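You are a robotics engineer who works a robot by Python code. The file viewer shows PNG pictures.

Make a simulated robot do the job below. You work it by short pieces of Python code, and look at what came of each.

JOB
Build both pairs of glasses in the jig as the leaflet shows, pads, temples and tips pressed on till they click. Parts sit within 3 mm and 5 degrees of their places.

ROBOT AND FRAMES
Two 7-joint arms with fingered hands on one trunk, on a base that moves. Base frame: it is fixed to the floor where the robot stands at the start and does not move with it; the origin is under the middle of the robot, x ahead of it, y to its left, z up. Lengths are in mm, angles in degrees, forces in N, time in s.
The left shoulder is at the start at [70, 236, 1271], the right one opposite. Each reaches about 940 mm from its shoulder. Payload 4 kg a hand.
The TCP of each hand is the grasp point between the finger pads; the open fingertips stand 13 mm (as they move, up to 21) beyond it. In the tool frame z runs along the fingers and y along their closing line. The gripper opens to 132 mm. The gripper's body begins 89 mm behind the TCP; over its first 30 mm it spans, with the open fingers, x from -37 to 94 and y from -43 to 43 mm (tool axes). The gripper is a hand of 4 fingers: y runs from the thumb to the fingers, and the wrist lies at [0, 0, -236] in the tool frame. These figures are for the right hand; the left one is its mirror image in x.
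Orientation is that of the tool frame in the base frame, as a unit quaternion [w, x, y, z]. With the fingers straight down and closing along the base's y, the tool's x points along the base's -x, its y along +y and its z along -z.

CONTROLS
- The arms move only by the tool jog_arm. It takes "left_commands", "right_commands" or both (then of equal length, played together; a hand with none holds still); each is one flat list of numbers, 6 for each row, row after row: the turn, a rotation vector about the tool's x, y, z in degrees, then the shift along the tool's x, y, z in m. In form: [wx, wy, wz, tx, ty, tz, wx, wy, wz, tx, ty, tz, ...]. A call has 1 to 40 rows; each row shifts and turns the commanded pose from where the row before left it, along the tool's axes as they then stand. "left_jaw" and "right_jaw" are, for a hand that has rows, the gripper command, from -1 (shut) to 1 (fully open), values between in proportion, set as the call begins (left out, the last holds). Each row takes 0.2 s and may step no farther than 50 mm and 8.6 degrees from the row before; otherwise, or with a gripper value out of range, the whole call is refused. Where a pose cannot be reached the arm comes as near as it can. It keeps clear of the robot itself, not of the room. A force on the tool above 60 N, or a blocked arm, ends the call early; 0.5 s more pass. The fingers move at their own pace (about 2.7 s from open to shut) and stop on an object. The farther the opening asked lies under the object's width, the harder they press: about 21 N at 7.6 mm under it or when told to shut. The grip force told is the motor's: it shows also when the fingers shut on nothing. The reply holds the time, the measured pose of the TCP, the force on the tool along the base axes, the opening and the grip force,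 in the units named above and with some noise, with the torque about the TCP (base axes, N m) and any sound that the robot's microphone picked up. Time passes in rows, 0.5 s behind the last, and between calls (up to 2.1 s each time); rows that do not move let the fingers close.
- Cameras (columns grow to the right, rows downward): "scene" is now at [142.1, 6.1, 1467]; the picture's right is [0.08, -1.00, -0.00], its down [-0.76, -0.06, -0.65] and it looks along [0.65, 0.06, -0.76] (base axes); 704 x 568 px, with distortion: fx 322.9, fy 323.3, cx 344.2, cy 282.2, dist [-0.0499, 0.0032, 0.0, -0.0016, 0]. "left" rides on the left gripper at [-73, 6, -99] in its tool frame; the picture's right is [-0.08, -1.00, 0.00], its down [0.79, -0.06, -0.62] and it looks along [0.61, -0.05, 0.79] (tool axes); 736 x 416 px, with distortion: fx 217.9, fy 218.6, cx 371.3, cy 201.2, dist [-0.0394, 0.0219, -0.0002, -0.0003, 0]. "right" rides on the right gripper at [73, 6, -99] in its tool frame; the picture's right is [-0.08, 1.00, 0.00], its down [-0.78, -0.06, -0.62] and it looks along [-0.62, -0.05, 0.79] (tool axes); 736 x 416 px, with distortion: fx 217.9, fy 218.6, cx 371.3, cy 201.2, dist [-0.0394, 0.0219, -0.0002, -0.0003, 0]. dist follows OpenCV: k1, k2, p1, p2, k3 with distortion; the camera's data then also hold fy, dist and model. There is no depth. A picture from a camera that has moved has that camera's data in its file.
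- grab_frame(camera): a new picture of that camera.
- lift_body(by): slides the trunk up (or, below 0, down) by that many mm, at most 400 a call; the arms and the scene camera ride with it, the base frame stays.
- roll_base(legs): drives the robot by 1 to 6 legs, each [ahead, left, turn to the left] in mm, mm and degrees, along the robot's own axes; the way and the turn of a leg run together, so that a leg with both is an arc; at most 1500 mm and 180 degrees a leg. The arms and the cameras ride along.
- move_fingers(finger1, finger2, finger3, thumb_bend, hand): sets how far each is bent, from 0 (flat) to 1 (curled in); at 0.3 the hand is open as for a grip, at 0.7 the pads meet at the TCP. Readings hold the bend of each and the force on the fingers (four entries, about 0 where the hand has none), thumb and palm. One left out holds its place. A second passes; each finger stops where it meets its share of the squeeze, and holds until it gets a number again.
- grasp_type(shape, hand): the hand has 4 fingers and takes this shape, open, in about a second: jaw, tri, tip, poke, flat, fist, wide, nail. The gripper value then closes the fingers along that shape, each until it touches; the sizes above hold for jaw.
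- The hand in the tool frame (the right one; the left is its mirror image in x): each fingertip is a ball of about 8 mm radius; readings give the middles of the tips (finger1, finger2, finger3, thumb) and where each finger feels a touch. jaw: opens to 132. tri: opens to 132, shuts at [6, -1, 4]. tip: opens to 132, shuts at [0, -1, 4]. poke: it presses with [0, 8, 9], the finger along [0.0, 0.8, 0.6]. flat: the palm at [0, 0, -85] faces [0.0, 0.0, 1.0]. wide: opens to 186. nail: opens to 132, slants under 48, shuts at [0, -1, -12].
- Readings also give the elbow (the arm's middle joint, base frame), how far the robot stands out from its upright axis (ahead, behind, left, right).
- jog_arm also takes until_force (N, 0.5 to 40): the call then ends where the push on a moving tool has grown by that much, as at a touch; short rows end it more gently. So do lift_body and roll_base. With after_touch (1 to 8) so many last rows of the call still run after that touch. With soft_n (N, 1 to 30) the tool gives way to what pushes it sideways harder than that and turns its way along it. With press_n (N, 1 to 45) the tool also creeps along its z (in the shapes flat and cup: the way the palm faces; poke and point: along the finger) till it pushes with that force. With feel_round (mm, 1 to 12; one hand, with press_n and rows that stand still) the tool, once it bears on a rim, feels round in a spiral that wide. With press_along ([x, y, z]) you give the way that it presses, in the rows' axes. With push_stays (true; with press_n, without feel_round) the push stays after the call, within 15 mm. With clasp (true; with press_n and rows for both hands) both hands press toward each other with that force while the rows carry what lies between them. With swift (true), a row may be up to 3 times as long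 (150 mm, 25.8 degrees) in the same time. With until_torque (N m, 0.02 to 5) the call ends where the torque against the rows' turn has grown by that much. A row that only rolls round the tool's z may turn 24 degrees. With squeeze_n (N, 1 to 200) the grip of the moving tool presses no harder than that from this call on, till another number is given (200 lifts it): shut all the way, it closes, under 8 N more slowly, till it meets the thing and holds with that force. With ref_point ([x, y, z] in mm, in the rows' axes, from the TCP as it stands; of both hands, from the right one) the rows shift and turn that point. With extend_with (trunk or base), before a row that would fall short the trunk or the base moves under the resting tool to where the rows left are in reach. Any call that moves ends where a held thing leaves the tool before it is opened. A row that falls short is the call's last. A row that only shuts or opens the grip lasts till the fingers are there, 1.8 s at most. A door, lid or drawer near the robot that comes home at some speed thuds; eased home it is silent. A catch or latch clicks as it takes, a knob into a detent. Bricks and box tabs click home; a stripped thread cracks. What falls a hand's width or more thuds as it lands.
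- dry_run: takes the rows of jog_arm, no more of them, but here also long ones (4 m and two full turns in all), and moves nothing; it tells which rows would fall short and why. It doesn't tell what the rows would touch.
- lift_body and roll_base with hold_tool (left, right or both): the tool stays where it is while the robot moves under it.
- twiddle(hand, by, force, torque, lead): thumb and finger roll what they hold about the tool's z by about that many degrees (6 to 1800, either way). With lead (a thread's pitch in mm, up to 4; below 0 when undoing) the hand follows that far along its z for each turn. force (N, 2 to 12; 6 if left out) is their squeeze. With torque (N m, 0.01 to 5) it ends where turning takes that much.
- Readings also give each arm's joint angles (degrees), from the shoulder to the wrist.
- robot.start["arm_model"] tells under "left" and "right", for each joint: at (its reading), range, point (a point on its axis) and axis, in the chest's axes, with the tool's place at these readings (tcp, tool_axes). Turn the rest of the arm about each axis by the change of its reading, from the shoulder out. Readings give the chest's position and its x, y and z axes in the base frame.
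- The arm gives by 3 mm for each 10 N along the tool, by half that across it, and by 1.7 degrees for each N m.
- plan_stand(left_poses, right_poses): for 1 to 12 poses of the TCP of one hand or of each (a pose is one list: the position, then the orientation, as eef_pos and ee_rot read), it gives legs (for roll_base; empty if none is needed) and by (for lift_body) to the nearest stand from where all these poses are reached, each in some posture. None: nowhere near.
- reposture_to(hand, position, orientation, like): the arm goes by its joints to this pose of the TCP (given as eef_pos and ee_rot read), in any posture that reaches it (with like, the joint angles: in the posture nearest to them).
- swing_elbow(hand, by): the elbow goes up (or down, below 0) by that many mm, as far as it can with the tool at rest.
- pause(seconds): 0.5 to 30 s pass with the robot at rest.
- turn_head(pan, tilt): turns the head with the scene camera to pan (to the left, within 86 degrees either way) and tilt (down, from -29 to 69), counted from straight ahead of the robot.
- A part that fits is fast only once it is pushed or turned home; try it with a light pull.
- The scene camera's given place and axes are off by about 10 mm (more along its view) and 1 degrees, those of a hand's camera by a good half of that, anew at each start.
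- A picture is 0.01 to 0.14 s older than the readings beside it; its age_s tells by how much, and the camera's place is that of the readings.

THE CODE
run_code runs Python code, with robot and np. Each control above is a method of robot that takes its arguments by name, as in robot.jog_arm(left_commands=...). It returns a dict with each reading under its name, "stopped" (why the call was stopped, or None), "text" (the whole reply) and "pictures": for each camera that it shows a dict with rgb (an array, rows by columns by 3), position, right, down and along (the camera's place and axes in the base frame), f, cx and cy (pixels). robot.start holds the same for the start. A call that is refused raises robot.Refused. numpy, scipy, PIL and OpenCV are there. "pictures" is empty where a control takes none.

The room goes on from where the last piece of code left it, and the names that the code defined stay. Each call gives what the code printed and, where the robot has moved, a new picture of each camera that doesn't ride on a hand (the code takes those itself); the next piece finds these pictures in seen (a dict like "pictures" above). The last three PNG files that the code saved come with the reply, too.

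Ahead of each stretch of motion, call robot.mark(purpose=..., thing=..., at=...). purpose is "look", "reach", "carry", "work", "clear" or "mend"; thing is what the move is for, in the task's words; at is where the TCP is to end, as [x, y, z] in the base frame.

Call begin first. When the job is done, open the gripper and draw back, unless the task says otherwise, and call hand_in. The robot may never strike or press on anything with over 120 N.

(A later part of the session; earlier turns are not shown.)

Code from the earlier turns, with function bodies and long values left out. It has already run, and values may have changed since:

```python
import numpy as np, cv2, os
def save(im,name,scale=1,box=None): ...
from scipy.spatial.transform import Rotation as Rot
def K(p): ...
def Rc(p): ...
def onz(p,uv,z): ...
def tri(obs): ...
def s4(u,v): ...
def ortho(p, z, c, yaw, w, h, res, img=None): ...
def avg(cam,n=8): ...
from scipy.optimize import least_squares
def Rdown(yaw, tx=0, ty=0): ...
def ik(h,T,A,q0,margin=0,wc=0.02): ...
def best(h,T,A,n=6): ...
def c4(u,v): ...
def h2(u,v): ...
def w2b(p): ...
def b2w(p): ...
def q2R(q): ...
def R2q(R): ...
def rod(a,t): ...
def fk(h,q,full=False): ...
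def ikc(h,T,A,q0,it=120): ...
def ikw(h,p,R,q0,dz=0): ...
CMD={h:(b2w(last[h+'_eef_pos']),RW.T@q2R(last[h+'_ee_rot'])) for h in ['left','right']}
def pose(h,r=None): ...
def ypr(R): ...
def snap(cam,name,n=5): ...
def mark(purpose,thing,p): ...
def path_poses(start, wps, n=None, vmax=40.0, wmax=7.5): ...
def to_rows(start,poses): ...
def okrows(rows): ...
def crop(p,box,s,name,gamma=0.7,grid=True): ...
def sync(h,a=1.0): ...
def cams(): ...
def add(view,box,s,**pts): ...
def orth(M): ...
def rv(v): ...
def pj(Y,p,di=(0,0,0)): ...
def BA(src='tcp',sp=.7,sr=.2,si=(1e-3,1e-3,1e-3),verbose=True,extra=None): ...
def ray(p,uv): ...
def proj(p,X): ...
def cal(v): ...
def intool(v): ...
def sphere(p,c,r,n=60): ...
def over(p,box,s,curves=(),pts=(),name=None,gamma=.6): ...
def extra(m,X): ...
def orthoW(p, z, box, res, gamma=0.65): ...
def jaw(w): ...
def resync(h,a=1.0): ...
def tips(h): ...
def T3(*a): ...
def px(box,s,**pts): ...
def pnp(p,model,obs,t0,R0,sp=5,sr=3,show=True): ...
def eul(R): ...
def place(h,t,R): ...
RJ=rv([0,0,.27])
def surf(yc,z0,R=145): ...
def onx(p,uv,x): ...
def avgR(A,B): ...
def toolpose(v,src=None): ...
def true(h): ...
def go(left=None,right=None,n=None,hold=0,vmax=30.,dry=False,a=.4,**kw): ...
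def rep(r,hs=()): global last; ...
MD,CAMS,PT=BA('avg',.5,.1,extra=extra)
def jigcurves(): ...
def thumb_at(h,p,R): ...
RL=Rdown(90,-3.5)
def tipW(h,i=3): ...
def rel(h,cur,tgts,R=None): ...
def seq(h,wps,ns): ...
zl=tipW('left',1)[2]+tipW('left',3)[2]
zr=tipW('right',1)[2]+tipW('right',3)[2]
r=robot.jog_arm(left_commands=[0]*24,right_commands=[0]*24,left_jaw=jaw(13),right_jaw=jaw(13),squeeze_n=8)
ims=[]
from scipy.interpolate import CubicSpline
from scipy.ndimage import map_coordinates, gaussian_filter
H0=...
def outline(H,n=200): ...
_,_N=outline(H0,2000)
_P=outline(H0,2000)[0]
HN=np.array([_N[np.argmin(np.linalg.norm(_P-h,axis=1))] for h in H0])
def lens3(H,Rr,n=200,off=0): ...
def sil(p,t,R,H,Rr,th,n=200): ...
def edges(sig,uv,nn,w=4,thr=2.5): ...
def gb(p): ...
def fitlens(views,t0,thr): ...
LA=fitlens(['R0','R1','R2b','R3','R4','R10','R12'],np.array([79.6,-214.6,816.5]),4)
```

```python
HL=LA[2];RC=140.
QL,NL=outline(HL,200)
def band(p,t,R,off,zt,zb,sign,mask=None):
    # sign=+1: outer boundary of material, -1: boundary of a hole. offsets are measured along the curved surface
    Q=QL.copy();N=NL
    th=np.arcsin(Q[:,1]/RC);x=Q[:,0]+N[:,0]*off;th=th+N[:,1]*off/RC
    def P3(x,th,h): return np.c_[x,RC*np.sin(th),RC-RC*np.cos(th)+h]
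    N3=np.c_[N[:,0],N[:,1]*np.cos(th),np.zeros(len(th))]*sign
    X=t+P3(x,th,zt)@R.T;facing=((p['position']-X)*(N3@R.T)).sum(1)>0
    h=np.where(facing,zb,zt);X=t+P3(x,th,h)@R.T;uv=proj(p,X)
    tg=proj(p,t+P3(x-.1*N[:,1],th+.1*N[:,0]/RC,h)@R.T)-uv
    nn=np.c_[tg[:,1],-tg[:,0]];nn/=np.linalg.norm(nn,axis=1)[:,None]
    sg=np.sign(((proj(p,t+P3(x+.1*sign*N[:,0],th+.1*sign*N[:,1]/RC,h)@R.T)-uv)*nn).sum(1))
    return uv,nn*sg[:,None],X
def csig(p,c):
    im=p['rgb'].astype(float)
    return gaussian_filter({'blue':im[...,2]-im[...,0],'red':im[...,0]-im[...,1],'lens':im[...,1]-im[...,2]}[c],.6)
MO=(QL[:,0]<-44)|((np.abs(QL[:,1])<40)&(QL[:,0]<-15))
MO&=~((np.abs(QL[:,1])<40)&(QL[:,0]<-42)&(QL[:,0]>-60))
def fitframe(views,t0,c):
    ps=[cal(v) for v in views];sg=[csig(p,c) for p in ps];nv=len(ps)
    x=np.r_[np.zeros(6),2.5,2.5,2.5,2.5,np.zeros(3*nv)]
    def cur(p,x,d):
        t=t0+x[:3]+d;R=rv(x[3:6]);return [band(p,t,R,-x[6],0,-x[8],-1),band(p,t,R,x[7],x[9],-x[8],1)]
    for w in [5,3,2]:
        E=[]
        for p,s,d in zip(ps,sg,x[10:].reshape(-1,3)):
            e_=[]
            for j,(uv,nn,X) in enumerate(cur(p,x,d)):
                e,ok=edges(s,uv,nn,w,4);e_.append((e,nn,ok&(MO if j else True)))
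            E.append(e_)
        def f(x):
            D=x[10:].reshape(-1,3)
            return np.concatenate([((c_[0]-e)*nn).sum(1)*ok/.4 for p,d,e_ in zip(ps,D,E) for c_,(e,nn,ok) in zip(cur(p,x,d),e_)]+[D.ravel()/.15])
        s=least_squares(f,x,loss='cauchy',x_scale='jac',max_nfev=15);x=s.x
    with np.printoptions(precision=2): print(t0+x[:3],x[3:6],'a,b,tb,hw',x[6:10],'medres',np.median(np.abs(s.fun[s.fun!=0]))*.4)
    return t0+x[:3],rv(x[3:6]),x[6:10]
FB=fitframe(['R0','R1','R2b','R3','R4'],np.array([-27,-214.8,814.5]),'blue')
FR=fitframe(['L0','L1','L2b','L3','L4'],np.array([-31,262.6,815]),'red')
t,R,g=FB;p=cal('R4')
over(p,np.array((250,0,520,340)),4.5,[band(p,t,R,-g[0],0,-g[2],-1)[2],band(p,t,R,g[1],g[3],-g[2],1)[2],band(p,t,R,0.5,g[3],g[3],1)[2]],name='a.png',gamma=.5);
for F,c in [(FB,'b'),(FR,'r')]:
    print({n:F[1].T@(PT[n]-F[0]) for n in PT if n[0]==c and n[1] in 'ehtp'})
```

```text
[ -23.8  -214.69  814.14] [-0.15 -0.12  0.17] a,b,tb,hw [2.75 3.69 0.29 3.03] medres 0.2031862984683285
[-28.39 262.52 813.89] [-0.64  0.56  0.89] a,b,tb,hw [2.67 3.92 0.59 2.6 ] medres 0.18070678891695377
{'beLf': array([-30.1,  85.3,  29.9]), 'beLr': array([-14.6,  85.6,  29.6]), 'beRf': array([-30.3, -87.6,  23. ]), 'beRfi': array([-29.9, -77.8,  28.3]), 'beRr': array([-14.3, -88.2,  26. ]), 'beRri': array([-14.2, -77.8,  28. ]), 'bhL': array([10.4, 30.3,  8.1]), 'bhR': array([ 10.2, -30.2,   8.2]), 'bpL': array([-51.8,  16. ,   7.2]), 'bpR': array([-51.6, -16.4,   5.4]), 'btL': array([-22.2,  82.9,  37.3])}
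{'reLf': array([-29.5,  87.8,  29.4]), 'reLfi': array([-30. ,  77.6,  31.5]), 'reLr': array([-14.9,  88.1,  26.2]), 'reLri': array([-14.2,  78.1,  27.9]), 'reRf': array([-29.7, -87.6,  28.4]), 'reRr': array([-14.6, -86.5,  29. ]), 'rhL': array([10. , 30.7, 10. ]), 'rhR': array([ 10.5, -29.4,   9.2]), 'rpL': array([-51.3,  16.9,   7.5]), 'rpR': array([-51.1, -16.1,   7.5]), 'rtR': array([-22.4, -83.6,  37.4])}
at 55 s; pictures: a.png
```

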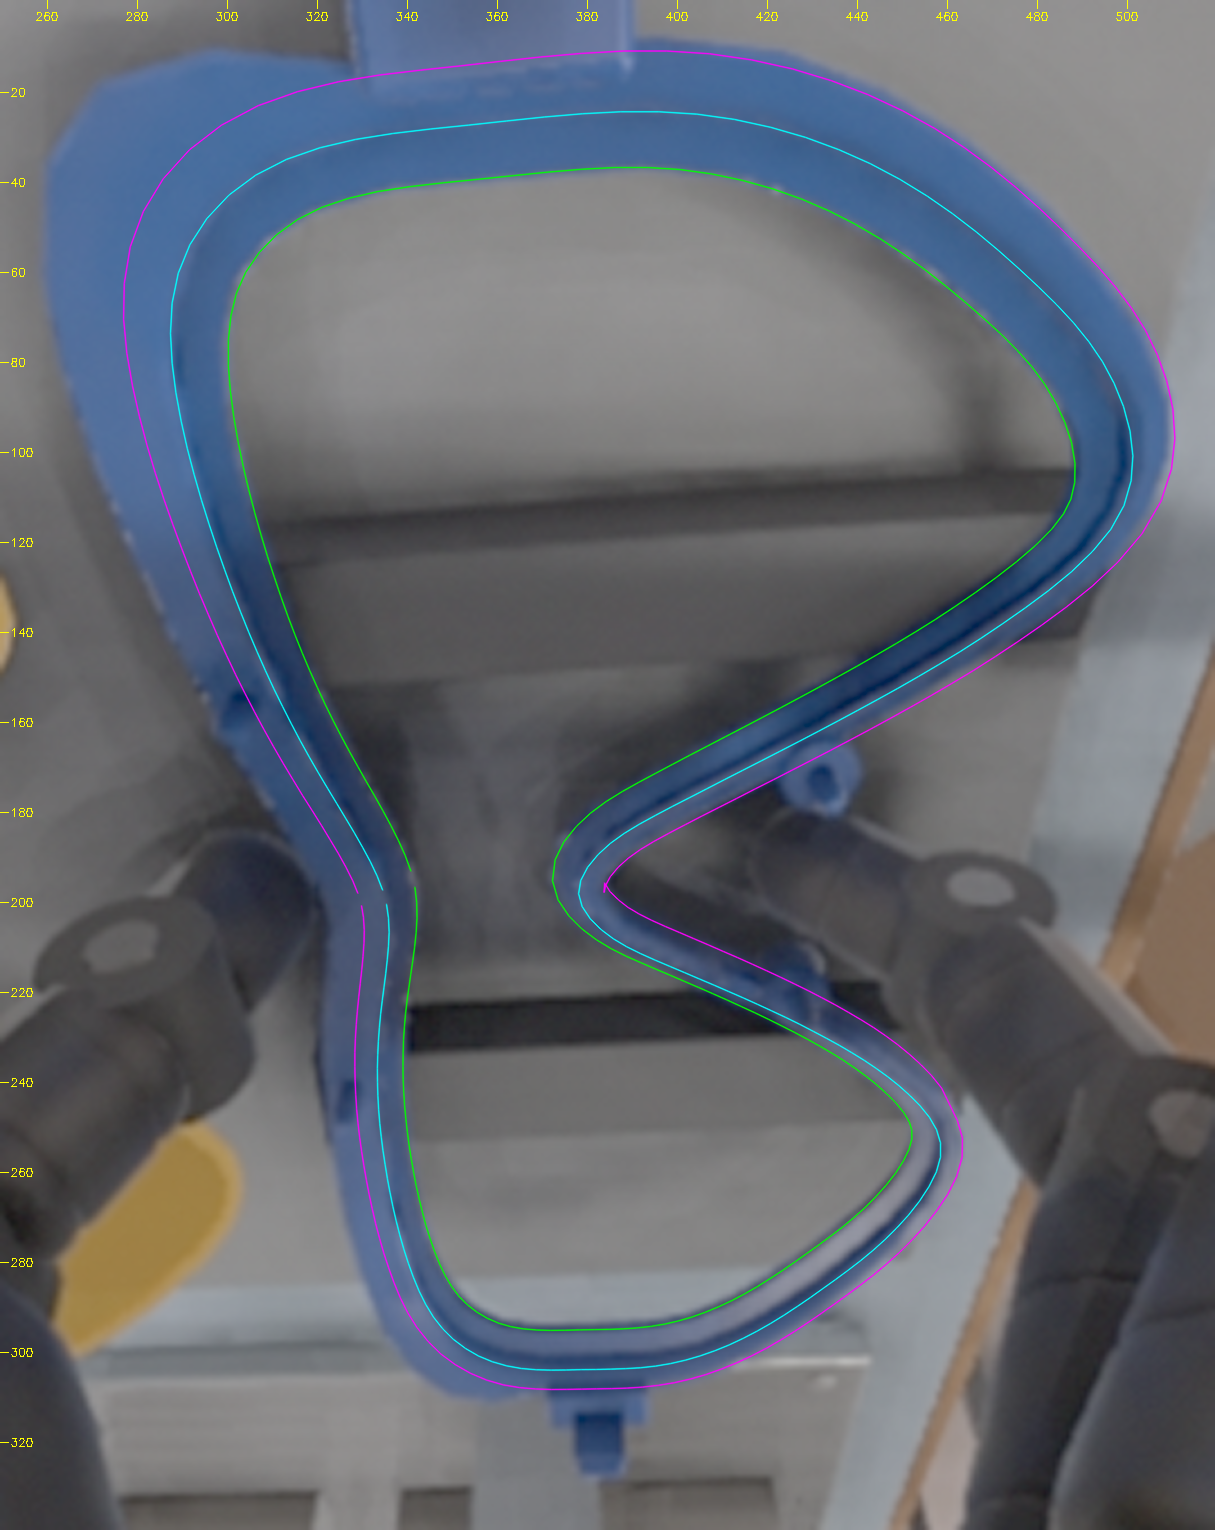

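```python
GF=np.array([2.72,3.8,0.4,2.85])
pr,pl=CMD['right'][0],CMD['left'][0]
R0_=Rdown(90,0)
mark('carry','the amber lens (the brown one follows)',(94,25.7,838))
r=go(left=[(pl+[0,0,25],RL),((35,245,878),RL)],right=[(pr+[-2,0,28],RL),((36,-165,878),RL),((42,-65,884),RL),((85,15,874),R0_),((94,25.7,852),R0_)],vmax=24,hold=2)
p=snap('right','R15'); save(p['rgb'],'r.png',2)
p=snap('left','L15'); save(p['rgb'],'l.png',2)
```

```text
t 59.1 stopped None
  err [-0.8  1.7 -0.9] [ 0.2  0.1 -0. ]
  left [ 34.2 246.7 877.1] [90.2 -3.4 -0. ] F [-0.6  0.3  0.4] M [ -5.8 -12.9   0. ] w 20.3 g 7.8 ff [0.0, 7.9, 0.0, 0.0, 7.4, 0.0] q [ 100.   44. -119.  104.  -69.    4.  -32.]
    tips [  0.8  17.2   4.7  -0.4 -19.7   2.7] W [ 16.8 245.8 873.4  53.8 247.1 873.2] spare [78.4  3.6 77.5  4. ]
  err [ 0.8 -1.   0.3] [ 0.   0.  -0.2]
  right [ 94.8  24.7 852.3] [90.   0.  -0.2] F [-0.3 -0.3 -0.1] M [ 3.6 -9.3 10. ] w 20.9 g 8.2 ff [0.1, 8.1, 0.0, 0.0, 7.5, 0.0] q [  92.   -2. -115.   70.  -66.   10.  -15.]
    tips [ -0.1  17.2   4.6  -0.9 -19.6   3. ] W [ 77.6  24.8 847.7 114.4  25.6 849.4] spare [77.8  4.  77.1  3.6]
at 59 s; pictures: scene, r.png, l.png
```

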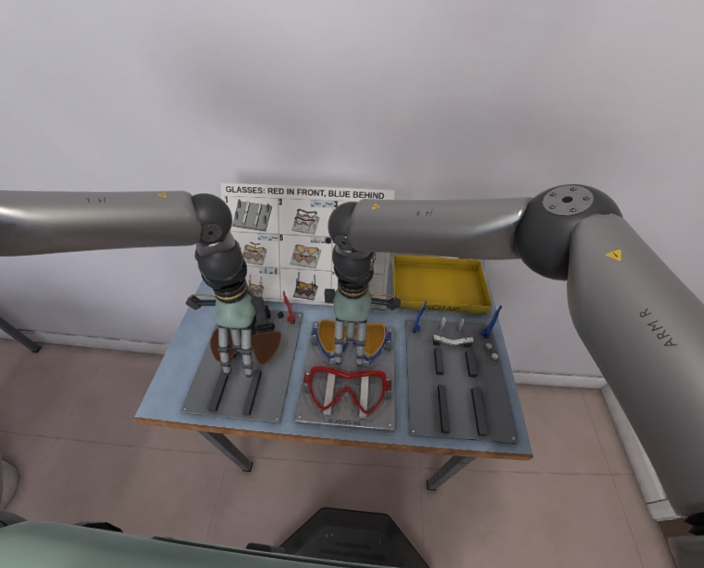

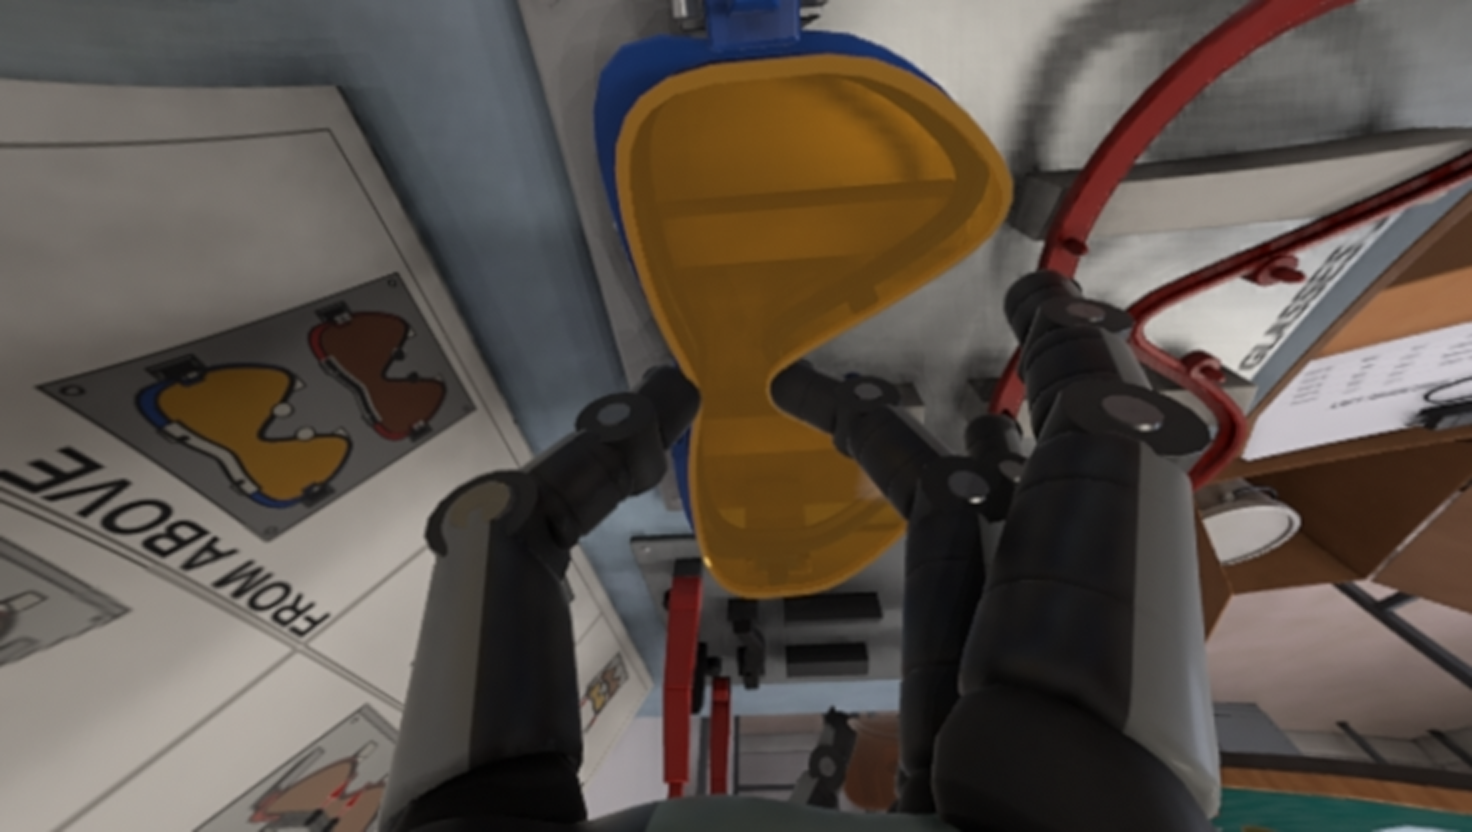

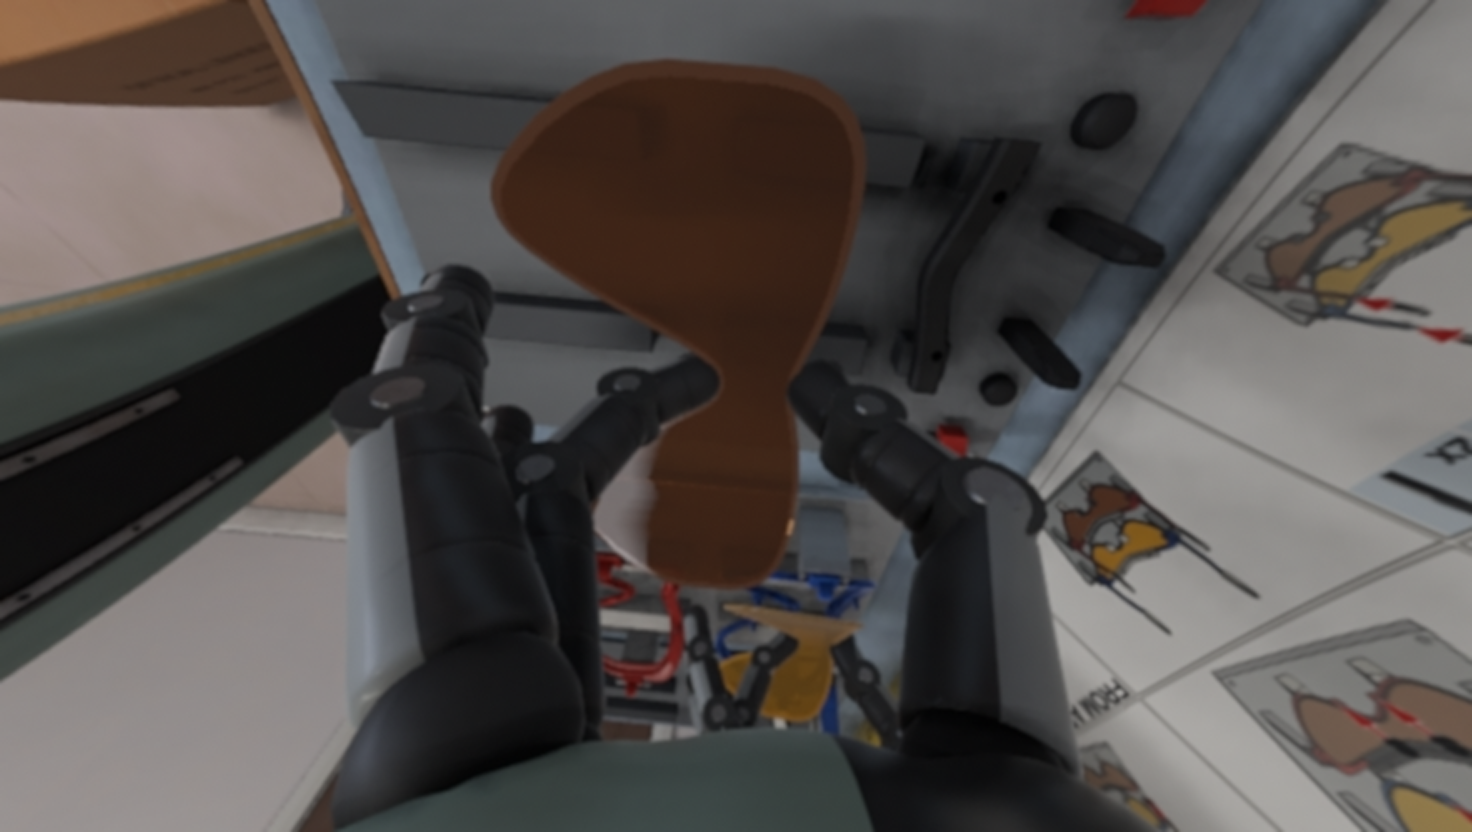

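```python
def fitpose(p,curves,t0,R0,sp=3,sr=3,ws=(6,4,2),show=True):
    # curves(p,t,R)-> list of (uv,nn,signal,thr,mask)
    x=np.zeros(6);sp=np.ones(3)*sp;sr=np.ones(3)*sr
    for w in ws:
        E=[]
        for uv,nn,sg,thr,m in curves(p,t0+x[:3],rv(x[3:])@R0):
            e,ok=edges(sg,uv,nn,w,thr);E.append((e,nn,ok&m))
        f=lambda x:np.concatenate([((c[0]-e)*nn).sum(1)*ok/.5 for c,(e,nn,ok) in zip(curves(p,t0+x[:3],rv(x[3:])@R0),E)]+[x[:3]/sp*2,x[3:]/sr*2])
        s=least_squares(f,x,loss='cauchy',x_scale='jac',max_nfev=25);x=s.x
    t,R=t0+x[:3],rv(x[3:])@R0
    if show:
        with np.printoptions(precision=2): print(t,eul(R),'medres',round(np.median(np.abs(s.fun[s.fun!=0]))*.5,2),[int(e[2].sum()) for e in E])
    return t,R
def lenscurves(p,thr=4):
    sg=csig(p,'lens')
    return lambda p,t,R:[sil(p,t,R,HL,RC,.85)+(sg,thr,True)]
def framecurves(p,c,thr=4):
    sg=csig(p,c) if isinstance(c,str) else c
    return lambda p,t,R:[band(p,t,R,-GF[0],0,-GF[2],-1)[:2]+(sg,thr,True),band(p,t,R,GF[1],GF[3],-GF[2],1)[:2]+(sg,thr,MO)]
p=cal('R9');F9=fitpose(p,framecurves(p,'blue'),np.array([106.9,25.7,821.5]),RJ)
p=cal('L12');
p=cal('R15');LN=fitpose(p,lenscurves(p),np.array([106.,25,846.5]),rv([0,-3.5,0]))
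lum=-gaussian_filter(p['rgb'].astype(float)[...,:2].sum(2),.6)
F15=fitpose(p,framecurves(p,lum,2),F9[0],F9[1],sp=1,sr=.25,ws=(3,2))
t,R=F15
over(p,np.array((280,0,520,310)),4.8,[band(p,t,R,-GF[0],0,-GF[2],-1)[2],band(p,t,R,GF[1],GF[3],-GF[2],1)[2],LN[0]+lens3(HL,RC)[0]@LN[1].T],name='a.png',gamma=.6);
```

```text
[106.37  26.58 822.22] [-0.38 -0.08 -0.12] medres 0.3 [178, 65]
[106.59  25.76 847.78] [ 0.26 -3.52  0.17] medres 0.2 [159]
[106.95  25.08 822.22] [-0.38 -0.09 -0.11] medres 0.28 [148, 51]
at 59 s; pictures: a.png
```

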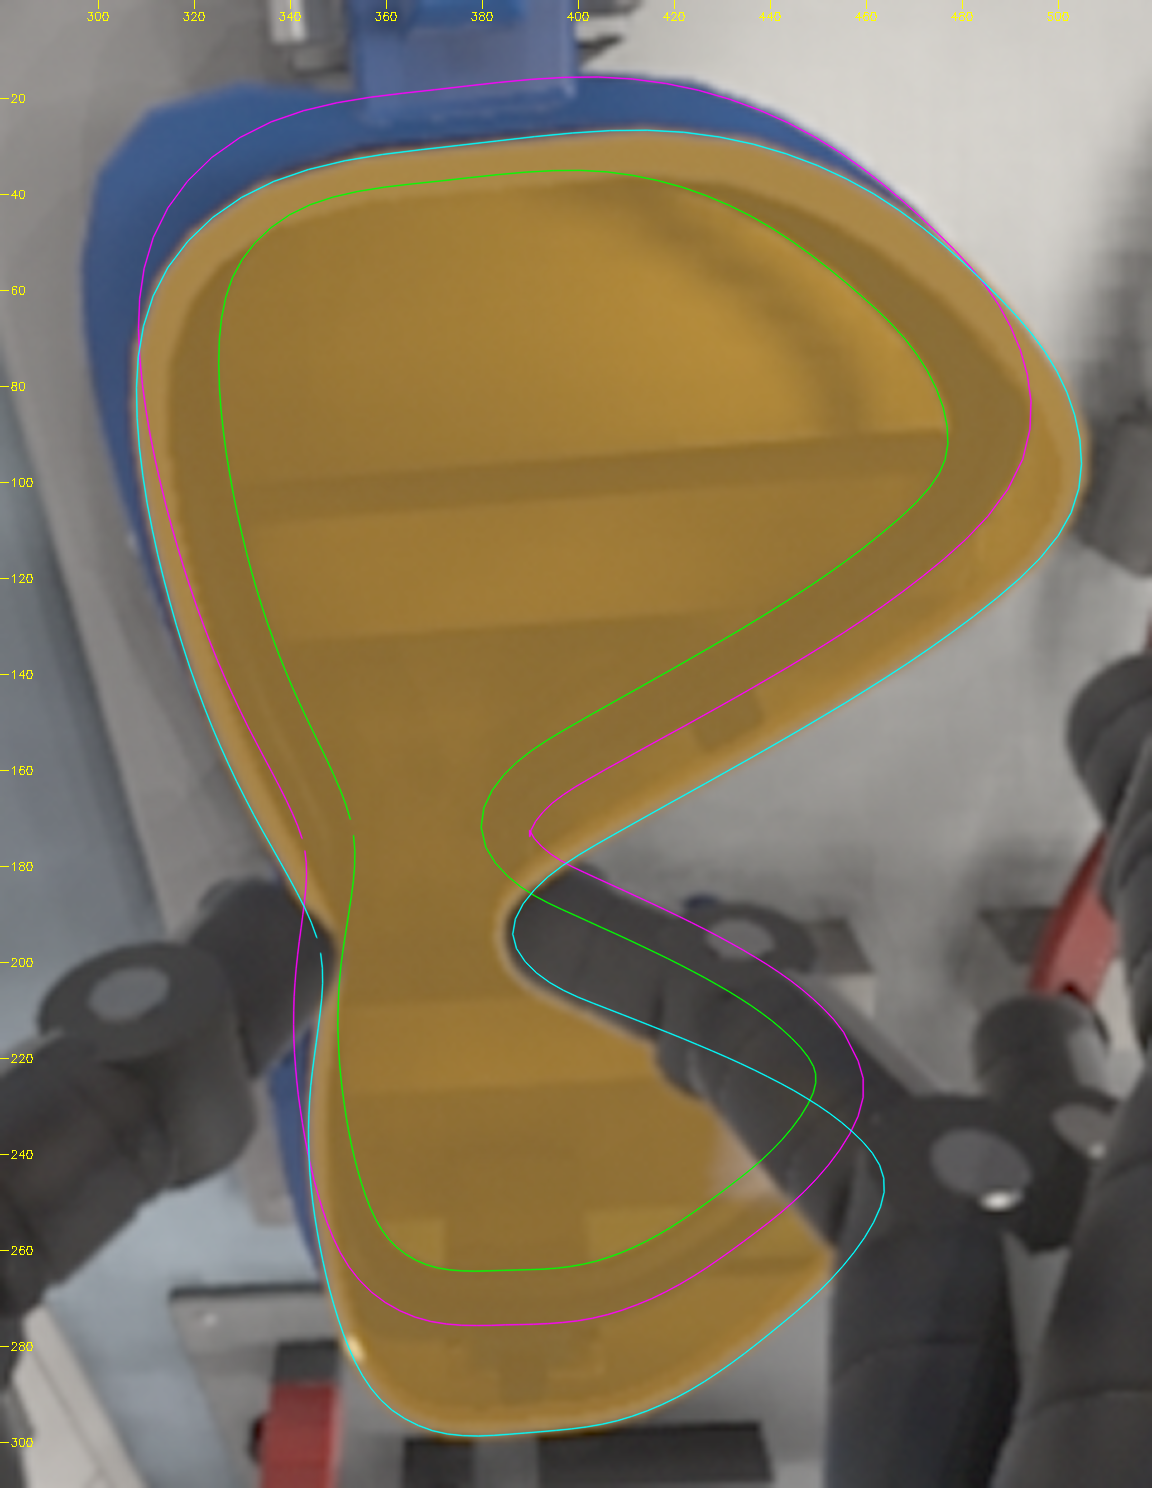

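```python
def gn(f,x,prior,c=1.,it=6):
    for k in range(it):
        r0=f(x);J=np.array([(f(x+d)-r0)/1e-3 for d in np.eye(len(x))*1e-3]).T
        J[np.abs(J).max(1)>200]=0
        w=1/(1+(r0/c)**2);A=J.T@(J*w[:,None])+np.diag(1/prior**2)
        x=x-np.linalg.solve(A,J.T@(w*r0)+x/prior**2)
    return x,r0,np.sqrt(np.diag(np.linalg.inv(A)))
def fitpose(p,curves,t0,R0,sp=3,sr=3,ws=(6,4,2.5,2),show=True):
    x=np.zeros(6);prior=np.r_[np.ones(3)*sp,np.ones(3)*sr]
    for w in ws:
        E=[]
        for uv,nn,sg,thr,m in curves(p,t0+x[:3],rv(x[3:])@R0):
            e,ok=edges(sg,uv,nn,w,thr);E.append((e,nn,ok&m))
        f=lambda x:np.concatenate([((c[0]-e)*nn).sum(1)*ok/1. for c,(e,nn,ok) in zip(curves(p,t0+x[:3],rv(x[3:])@R0),E)])
        x,r0,sd=gn(f,x,prior,c=w/4,it=4)
    t,R=t0+x[:3],rv(x[3:])@R0
    if show:
        with np.printoptions(precision=2): print(t,eul(R),'medres',round(np.median(np.abs(r0[r0!=0])),2),[int(e[2].sum()) for e in E],'sd',sd)
    return t,R
p=cal('R9');F9=fitpose(p,framecurves(p,'blue'),np.array([106.9,25.7,821.5]),RJ)
p=cal('R15');LN=fitpose(p,lenscurves(p),np.array([106.,25,846.5]),rv([0,-3.5,0]))
F15=fitpose(p,framecurves(p,lum,2),F9[0],F9[1],sp=1,sr=.25,ws=(3,3,2))
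t,R=F15
over(p,np.array((280,0,520,310)),4.8,[band(p,t,R,-GF[0],0,-GF[2],-1)[2],band(p,t,R,GF[1],GF[3],-GF[2],1)[2],LN[0]+lens3(HL,RC)[0]@LN[1].T],name='a.png',gamma=.6);
for v in ['R1','R2b','R3','R4']:
    p=cal(v);fitpose(p,framecurves(p,'blue'),FB[0],FB[1])
for v in ['R10','R12']:
    p=cal(v);fitpose(p,lenscurves(p),LA[0],LA[1])
```

```text
[106.38  26.58 822.22] [-0.37 -0.09 -0.12] medres 0.31 [178, 65] sd [0.07 0.09 0.31 0.19 0.39 0.11]
[106.59  25.76 847.78] [ 0.26 -3.51  0.17] medres 0.2 [159] sd [0.07 0.07 0.24 0.13 0.3  0.1 ]
[106.94  25.1  822.23] [-0.39 -0.09 -0.09] medres 0.3 [148, 53] sd [0.09 0.1  0.21 0.14 0.22 0.1 ]
[ -23.99 -214.82  813.8 ] [0.04 0.52 0.14] medres 0.16 [200, 79] sd [0.18 0.27 0.37 0.3  0.4  0.14]
[ -23.82 -214.43  814.03] [-0.04 -0.1   0.17] medres 0.17 [200, 79] sd [0.09 0.23 0.37 0.23 0.38 0.12]
[ -23.75 -214.68  814.14] [-0.22 -0.39  0.22] medres 0.29 [175, 63] sd [0.08 0.08 0.32 0.19 0.41 0.12]
[ -23.75 -214.69  813.98] [-0.23 -0.48  0.16] medres 0.34 [196, 69] sd [0.06 0.07 0.21 0.12 0.27 0.08]
[  79.47 -213.85  815.81] [-0.01  0.03  0.29] medres 0.1 [178] sd [0.08 0.09 0.29 0.17 0.4  0.1 ]
[  79.45 -214.58  815.77] [0.04 0.16 0.29] medres 0.13 [176] sd [0.07 0.07 0.26 0.15 0.34 0.1 ]
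at 59 s; pictures: a.png
```

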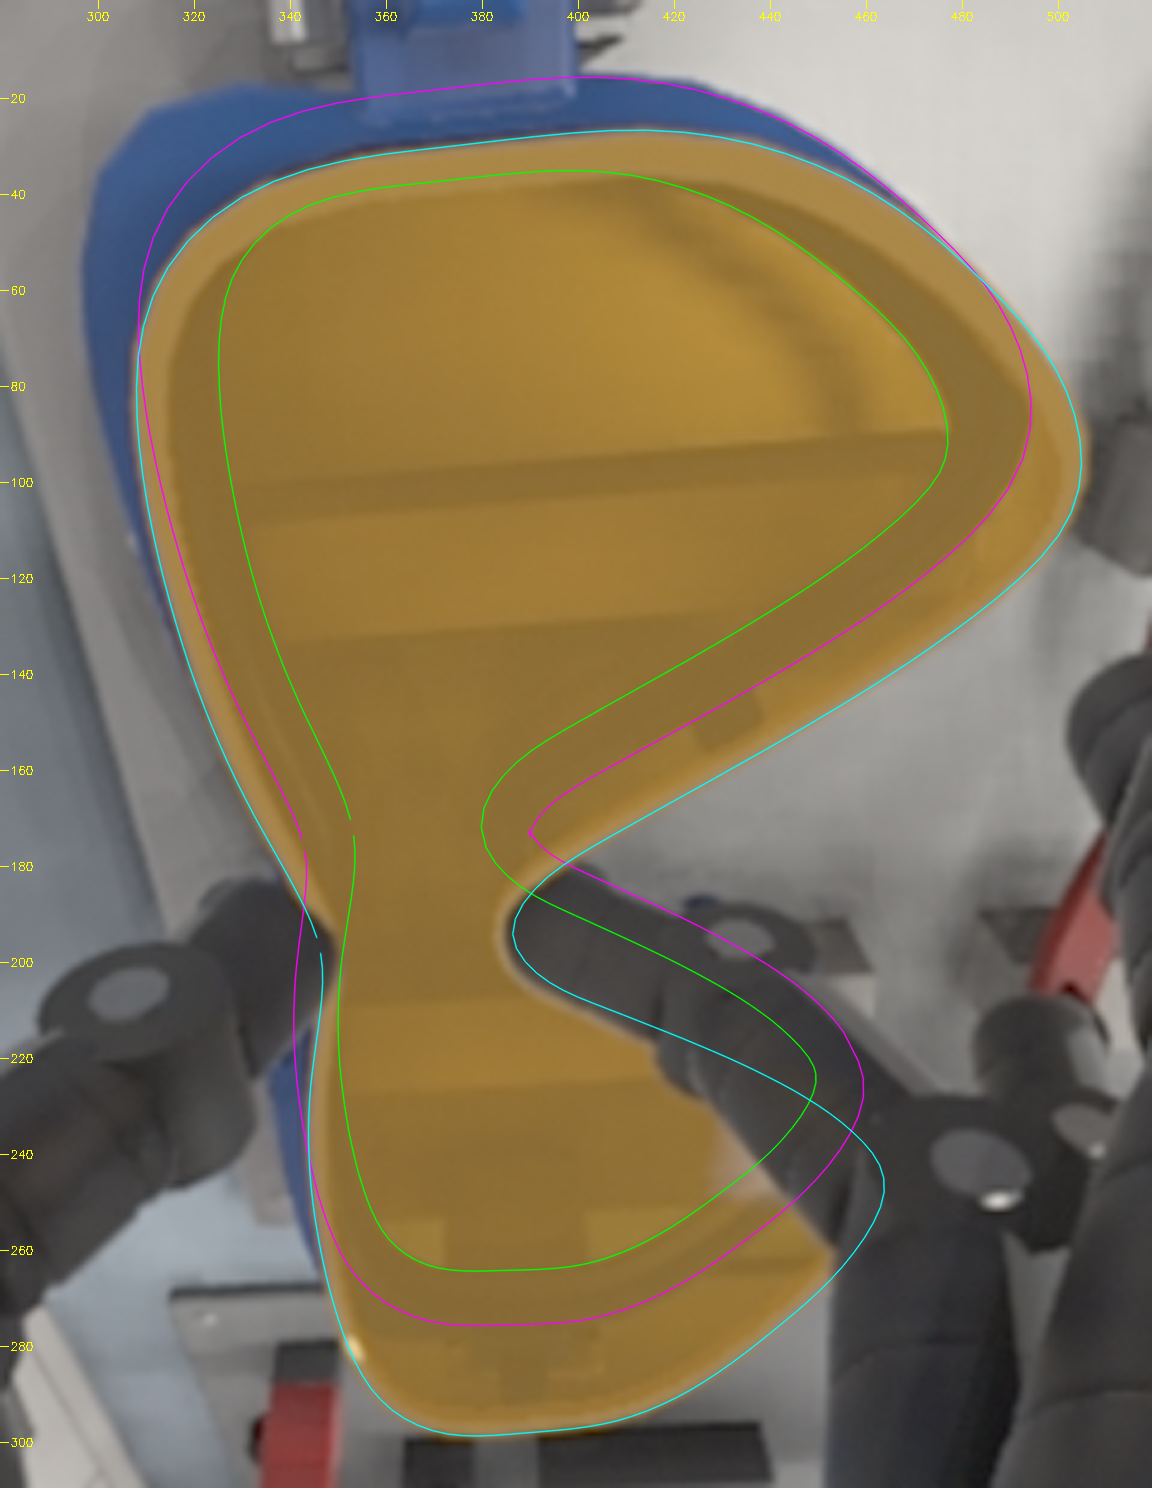

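```python
def delta(h,cur,tgt):
    D=tgt[1]@cur[1].T;p,R=CMD[h];t0=true(h)[0]
    return p+(tgt[0]+D@(t0-cur[0])-t0),D@R
def E3(x,y,z): return Rot.from_euler('xyz',[x,y,z],degrees=True).as_matrix()
w=delta('right',LN,(np.array([106.9,25.1,833.8]),E3(-.2,-4,-.1)))
r=go(right=w,n=4,hold=2,a=0)
snap('right','R16');p=cal('R16')
LN=fitpose(p,lenscurves(p),np.array([106.9,25.1,833.8]),E3(-.2,-4,-.1))
lum=-gaussian_filter(p['rgb'].astype(float)[...,:2].sum(2),.6)
F16=fitpose(p,framecurves(p,lum,2),F15[0],F15[1],sp=1,sr=.25,ws=(3,3,2))
t,R=F16
over(p,np.array((280,0,540,320)),4.6,[band(p,t,R,-GF[0],0,-GF[2],-1)[2],band(p,t,R,GF[1],GF[3],-GF[2],1)[2],LN[0]+lens3(HL,RC)[0]@LN[1].T],name='a.png',gamma=.6);
crop(p,(280,0,540,320),4.6,'b.png',.6);
```

```text
t 60.4 stopped None
  err [0.8 1.7 2. ] [ 0.3 -0.1 -0.1]
  right [ 95.4  26.4 840.1] [90.   0.5  0.2] F [-1.9 -1.2  7.2] M [ 17.4  38.7 -30. ] w 21.4 g 7.4 ff [0.0, 12.9, 0.0, 0.0, 10.9, 0.0] q [  91.   -4. -116.   69.  -66.    9.  -16.]
    tips [ -0.1  17.2   4.6  -0.9 -19.6   3. ] W [ 78.2  26.5 835.4 115.   27.3 837.3] spare [77.8  4.  77.1  3.6]
[107.17  27.38 835.9 ] [-0.47 -3.48  0.11] medres 0.16 [158] sd [0.07 0.07 0.23 0.12 0.29 0.09]
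[107.61  24.82 822.49] [-0.43 -0.12 -0.14] medres 0.48 [130, 42] sd [0.1  0.1  0.23 0.15 0.22 0.1 ]
at 60 s; pictures: scene, a.png, b.png
```

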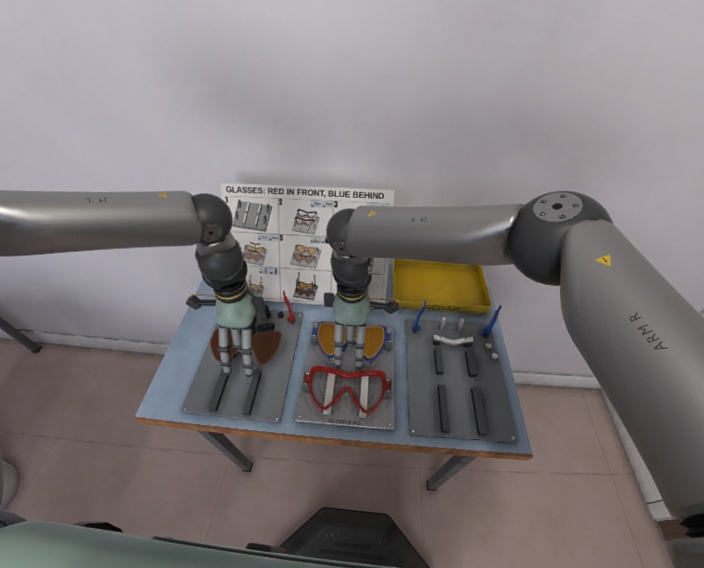

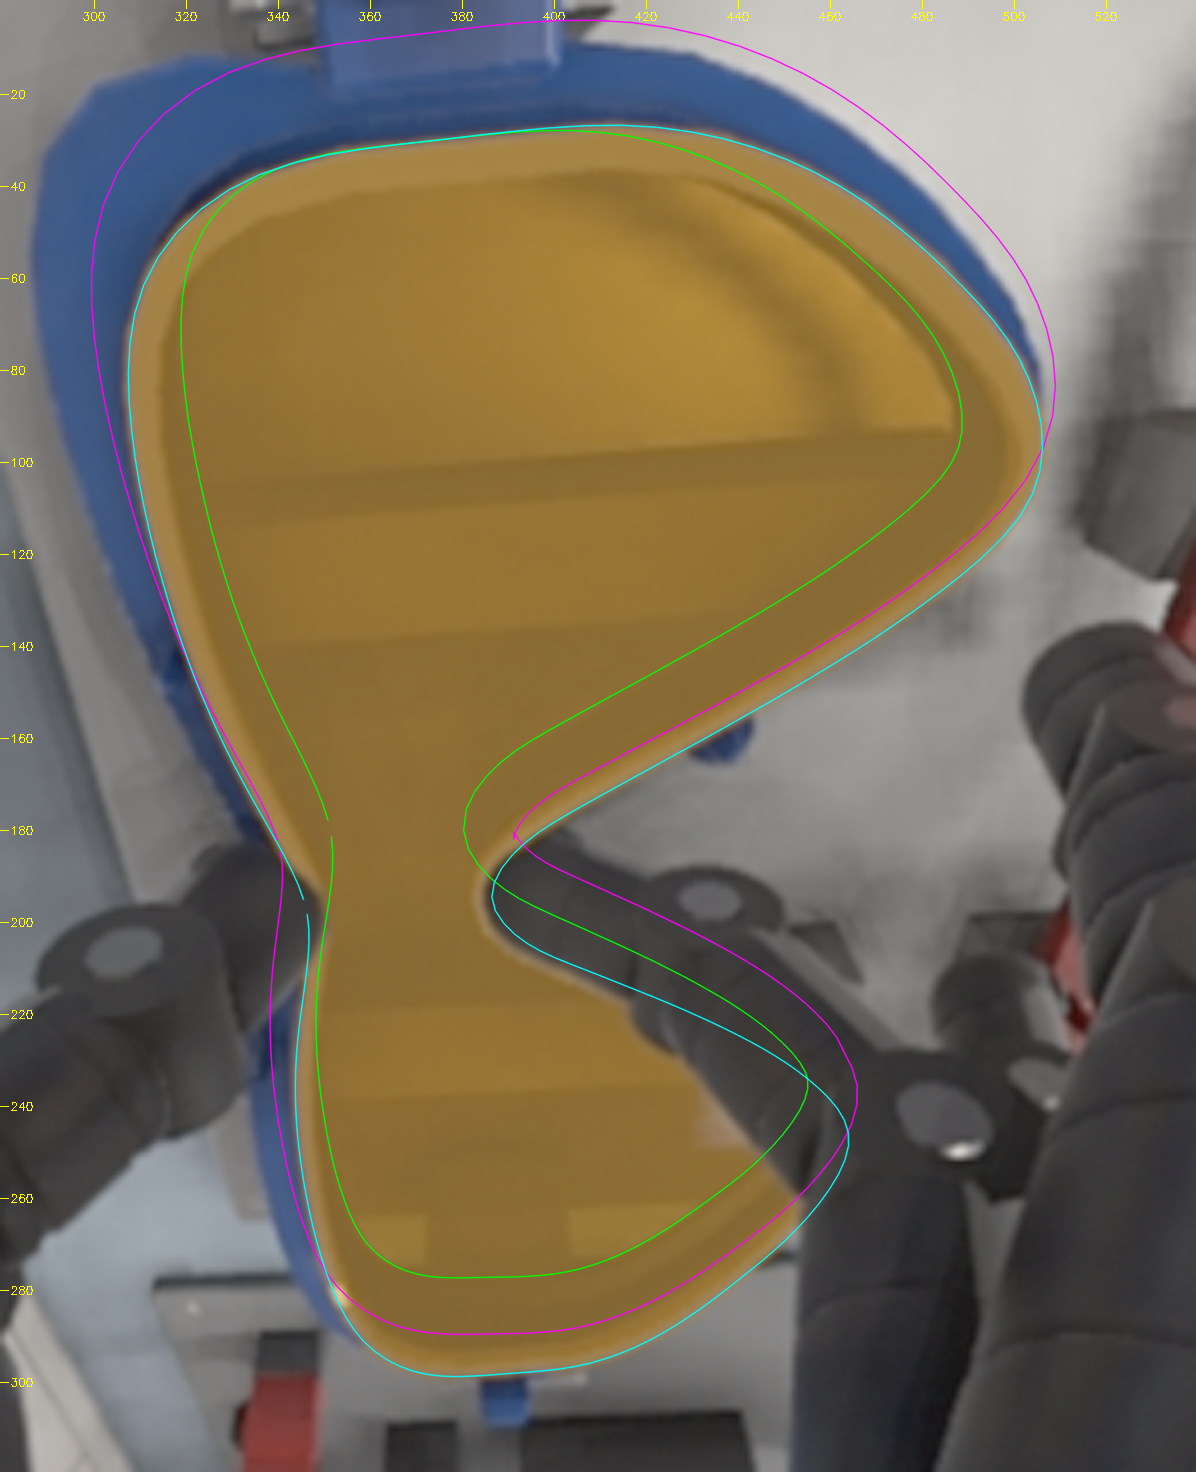

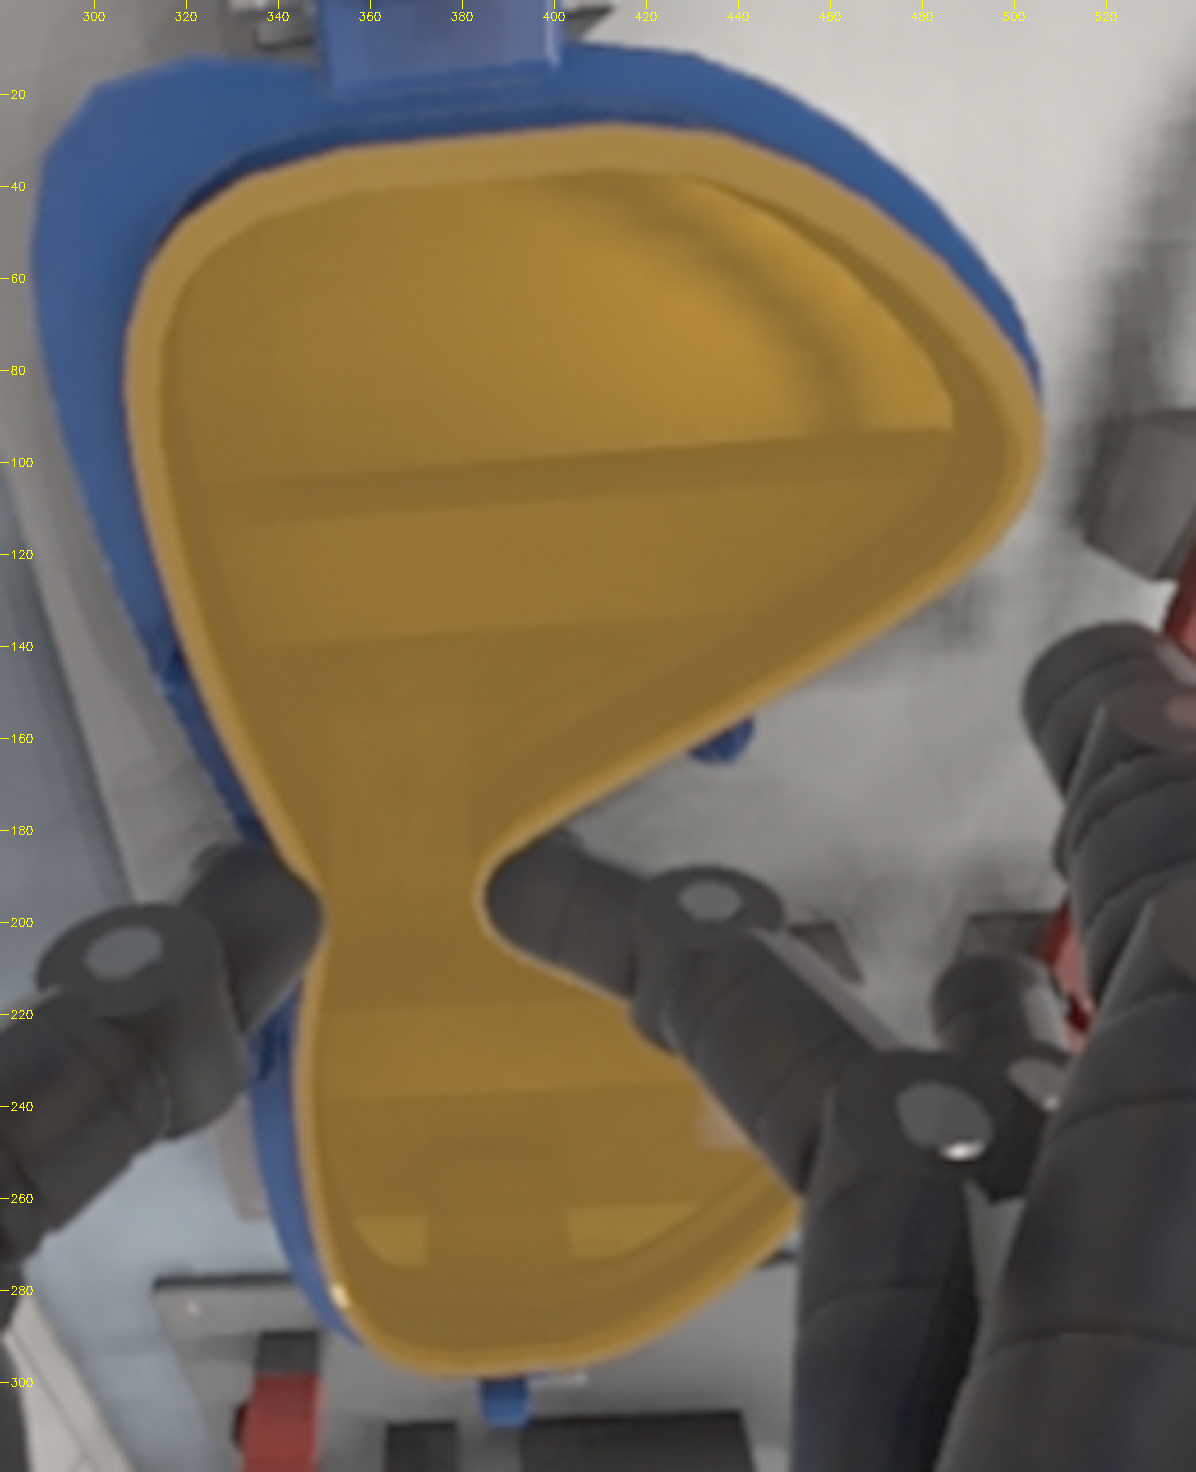

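```python
BO=np.where(MO,GF[1],6.0)
POS={}
for v in ['R1','R2b','R3','R4','R9']:
    p=cal(v);POS[v]=fitpose(p,framecurves(p,'blue'),*(FB[:2] if v!='R9' else F9),show=False)
BO=np.where((QL[:,0]>-12),8.0,np.where(QL[:,0]>-20,5,GF[1]))*1.;BO[(np.abs(QL[:,1])<40)&(QL[:,0]<-15)]=GF[1]
for w in [8,5,3]:
    M=[]
    for v,(t,R) in POS.items():
        p=cal(v);uv,nn,X=band(p,t,R,BO,GF[3],-GF[2],1);uv2=band(p,t,R,BO+1,GF[3],-GF[2],1)[0]
        e,ok=edges(csig(p,'blue'),uv,nn,w,4);M.append(np.where(ok,((e-uv)*nn).sum(1)/((uv2-uv)*nn).sum(1),np.nan))
    M=np.array(M);M=np.vstack([M,np.roll(M[:,::-1],1,axis=1)])
    d=np.nan_to_num(np.nanmedian(M,0));BO=BO+np.clip(d,-3,3)
SP=np.nanmedian(np.abs(M-d),0)
print(np.c_[QL,BO,SP][:101:3].T)
MO2=(SP<.35)&~((np.abs(QL[:,1])>65)&(QL[:,0]<-10)&(QL[:,0]>-35))&~((np.abs(QL[:,1])<40)&(QL[:,0]<-42)&(QL[:,0]>-58))&~((np.abs(QL[:,1])<8)&(QL[:,0]<-15))
def under(p,L,c,margin=3):
    sb=csig(p,c);lum=-gaussian_filter(p['rgb'].astype(float)[...,:2].sum(2),.6)
    poly=sil(p,L[0],L[1],HL,RC,.85)[0].astype(np.float32)
    def cur(p,t,R):
        i=band(p,t,R,-GF[0],0,-GF[2],-1);o=band(p,t,R,BO,GF[3],-GF[2],1)
        di=np.array([cv2.pointPolygonTest(poly,tuple(map(float,u)),True) for u in i[0]]);do=np.array([cv2.pointPolygonTest(poly,tuple(map(float,u)),True) for u in o[0]])
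        k=np.clip(14-i[0][:,1]/25,5,14)
        return [i[:2]+(lum,2,di>k),o[:2]+(sb,4,MO2&(do<-margin)),i[:2]+(sb,4,di<-margin)]
    return cur
p=cal('R16')
F16=fitpose(p,under(p,LN,'blue'),np.array([106.9,26,822.2]),F15[1],sp=1.5,sr=.25,ws=(6,4,3,2))
t,R=F16
over(p,np.array((280,0,540,320)),4.6,[band(p,t,R,-GF[0],0,-GF[2],-1)[2],band(p,t,R,BO,GF[3],-GF[2],1)[2],LN[0]+lens3(HL,RC)[0]@LN[1].T],name='a.png',gamma=.6);
print(LN[0],eul(LN[1]))
```

```text
[[  0.    0.9   2.5   4.2   5.5   6.3   6.7   6.5   5.8   4.5   2.   -2.5  -8.6 -15.4 -22.4 -29.3 -36.2 -42.9 -49.4 -55.5 -61.2 -66.6 -71.5 -74.1
  -72.  -67.3 -62.1 -56.5 -50.8 -44.8 -38.9 -33.  -27.6 -23.6]
 [  0.    6.8  13.5  20.2  27.   33.8  40.7  47.6  54.5  61.2  67.2  71.8  74.5  75.2  75.4  75.4  74.6  72.7  69.9  66.4  62.6  58.2  52.5  45.9
   39.6  34.3  29.8  25.9  22.1  18.6  15.1  11.6   7.8   2.2]
 [  8.6   8.5   8.4   8.3   8.4   8.4   8.3   8.4   8.4   8.6   8.9   9.1   6.7  10.8   8.   10.7   4.4   4.2   4.2   4.1   3.8   3.8   4.    3.6
    3.7   3.5   3.4   3.7   9.8   3.4   3.6   3.6   3.5   3.8]
 [  0.    0.1   0.2   0.2   0.2   0.1   0.1   0.1   0.1   0.2   0.1   0.    0.1   0.3   0.2   0.1   0.1   0.1   0.1   0.1   0.1   0.1   0.1   0.3
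    0.1   0.1   0.1   0.2   0.5   0.2   0.2   0.3   0.4   0.2]]
[107.74  26.32 821.47] [-0.4  -0.07 -0.06] medres 0.23 [119, 72, 0] sd [0.07 0.08 0.16 0.12 0.2  0.09]
[107.2  27.4 835.9] [-0.5 -3.5  0.1]
at 60 s; pictures: a.png
```

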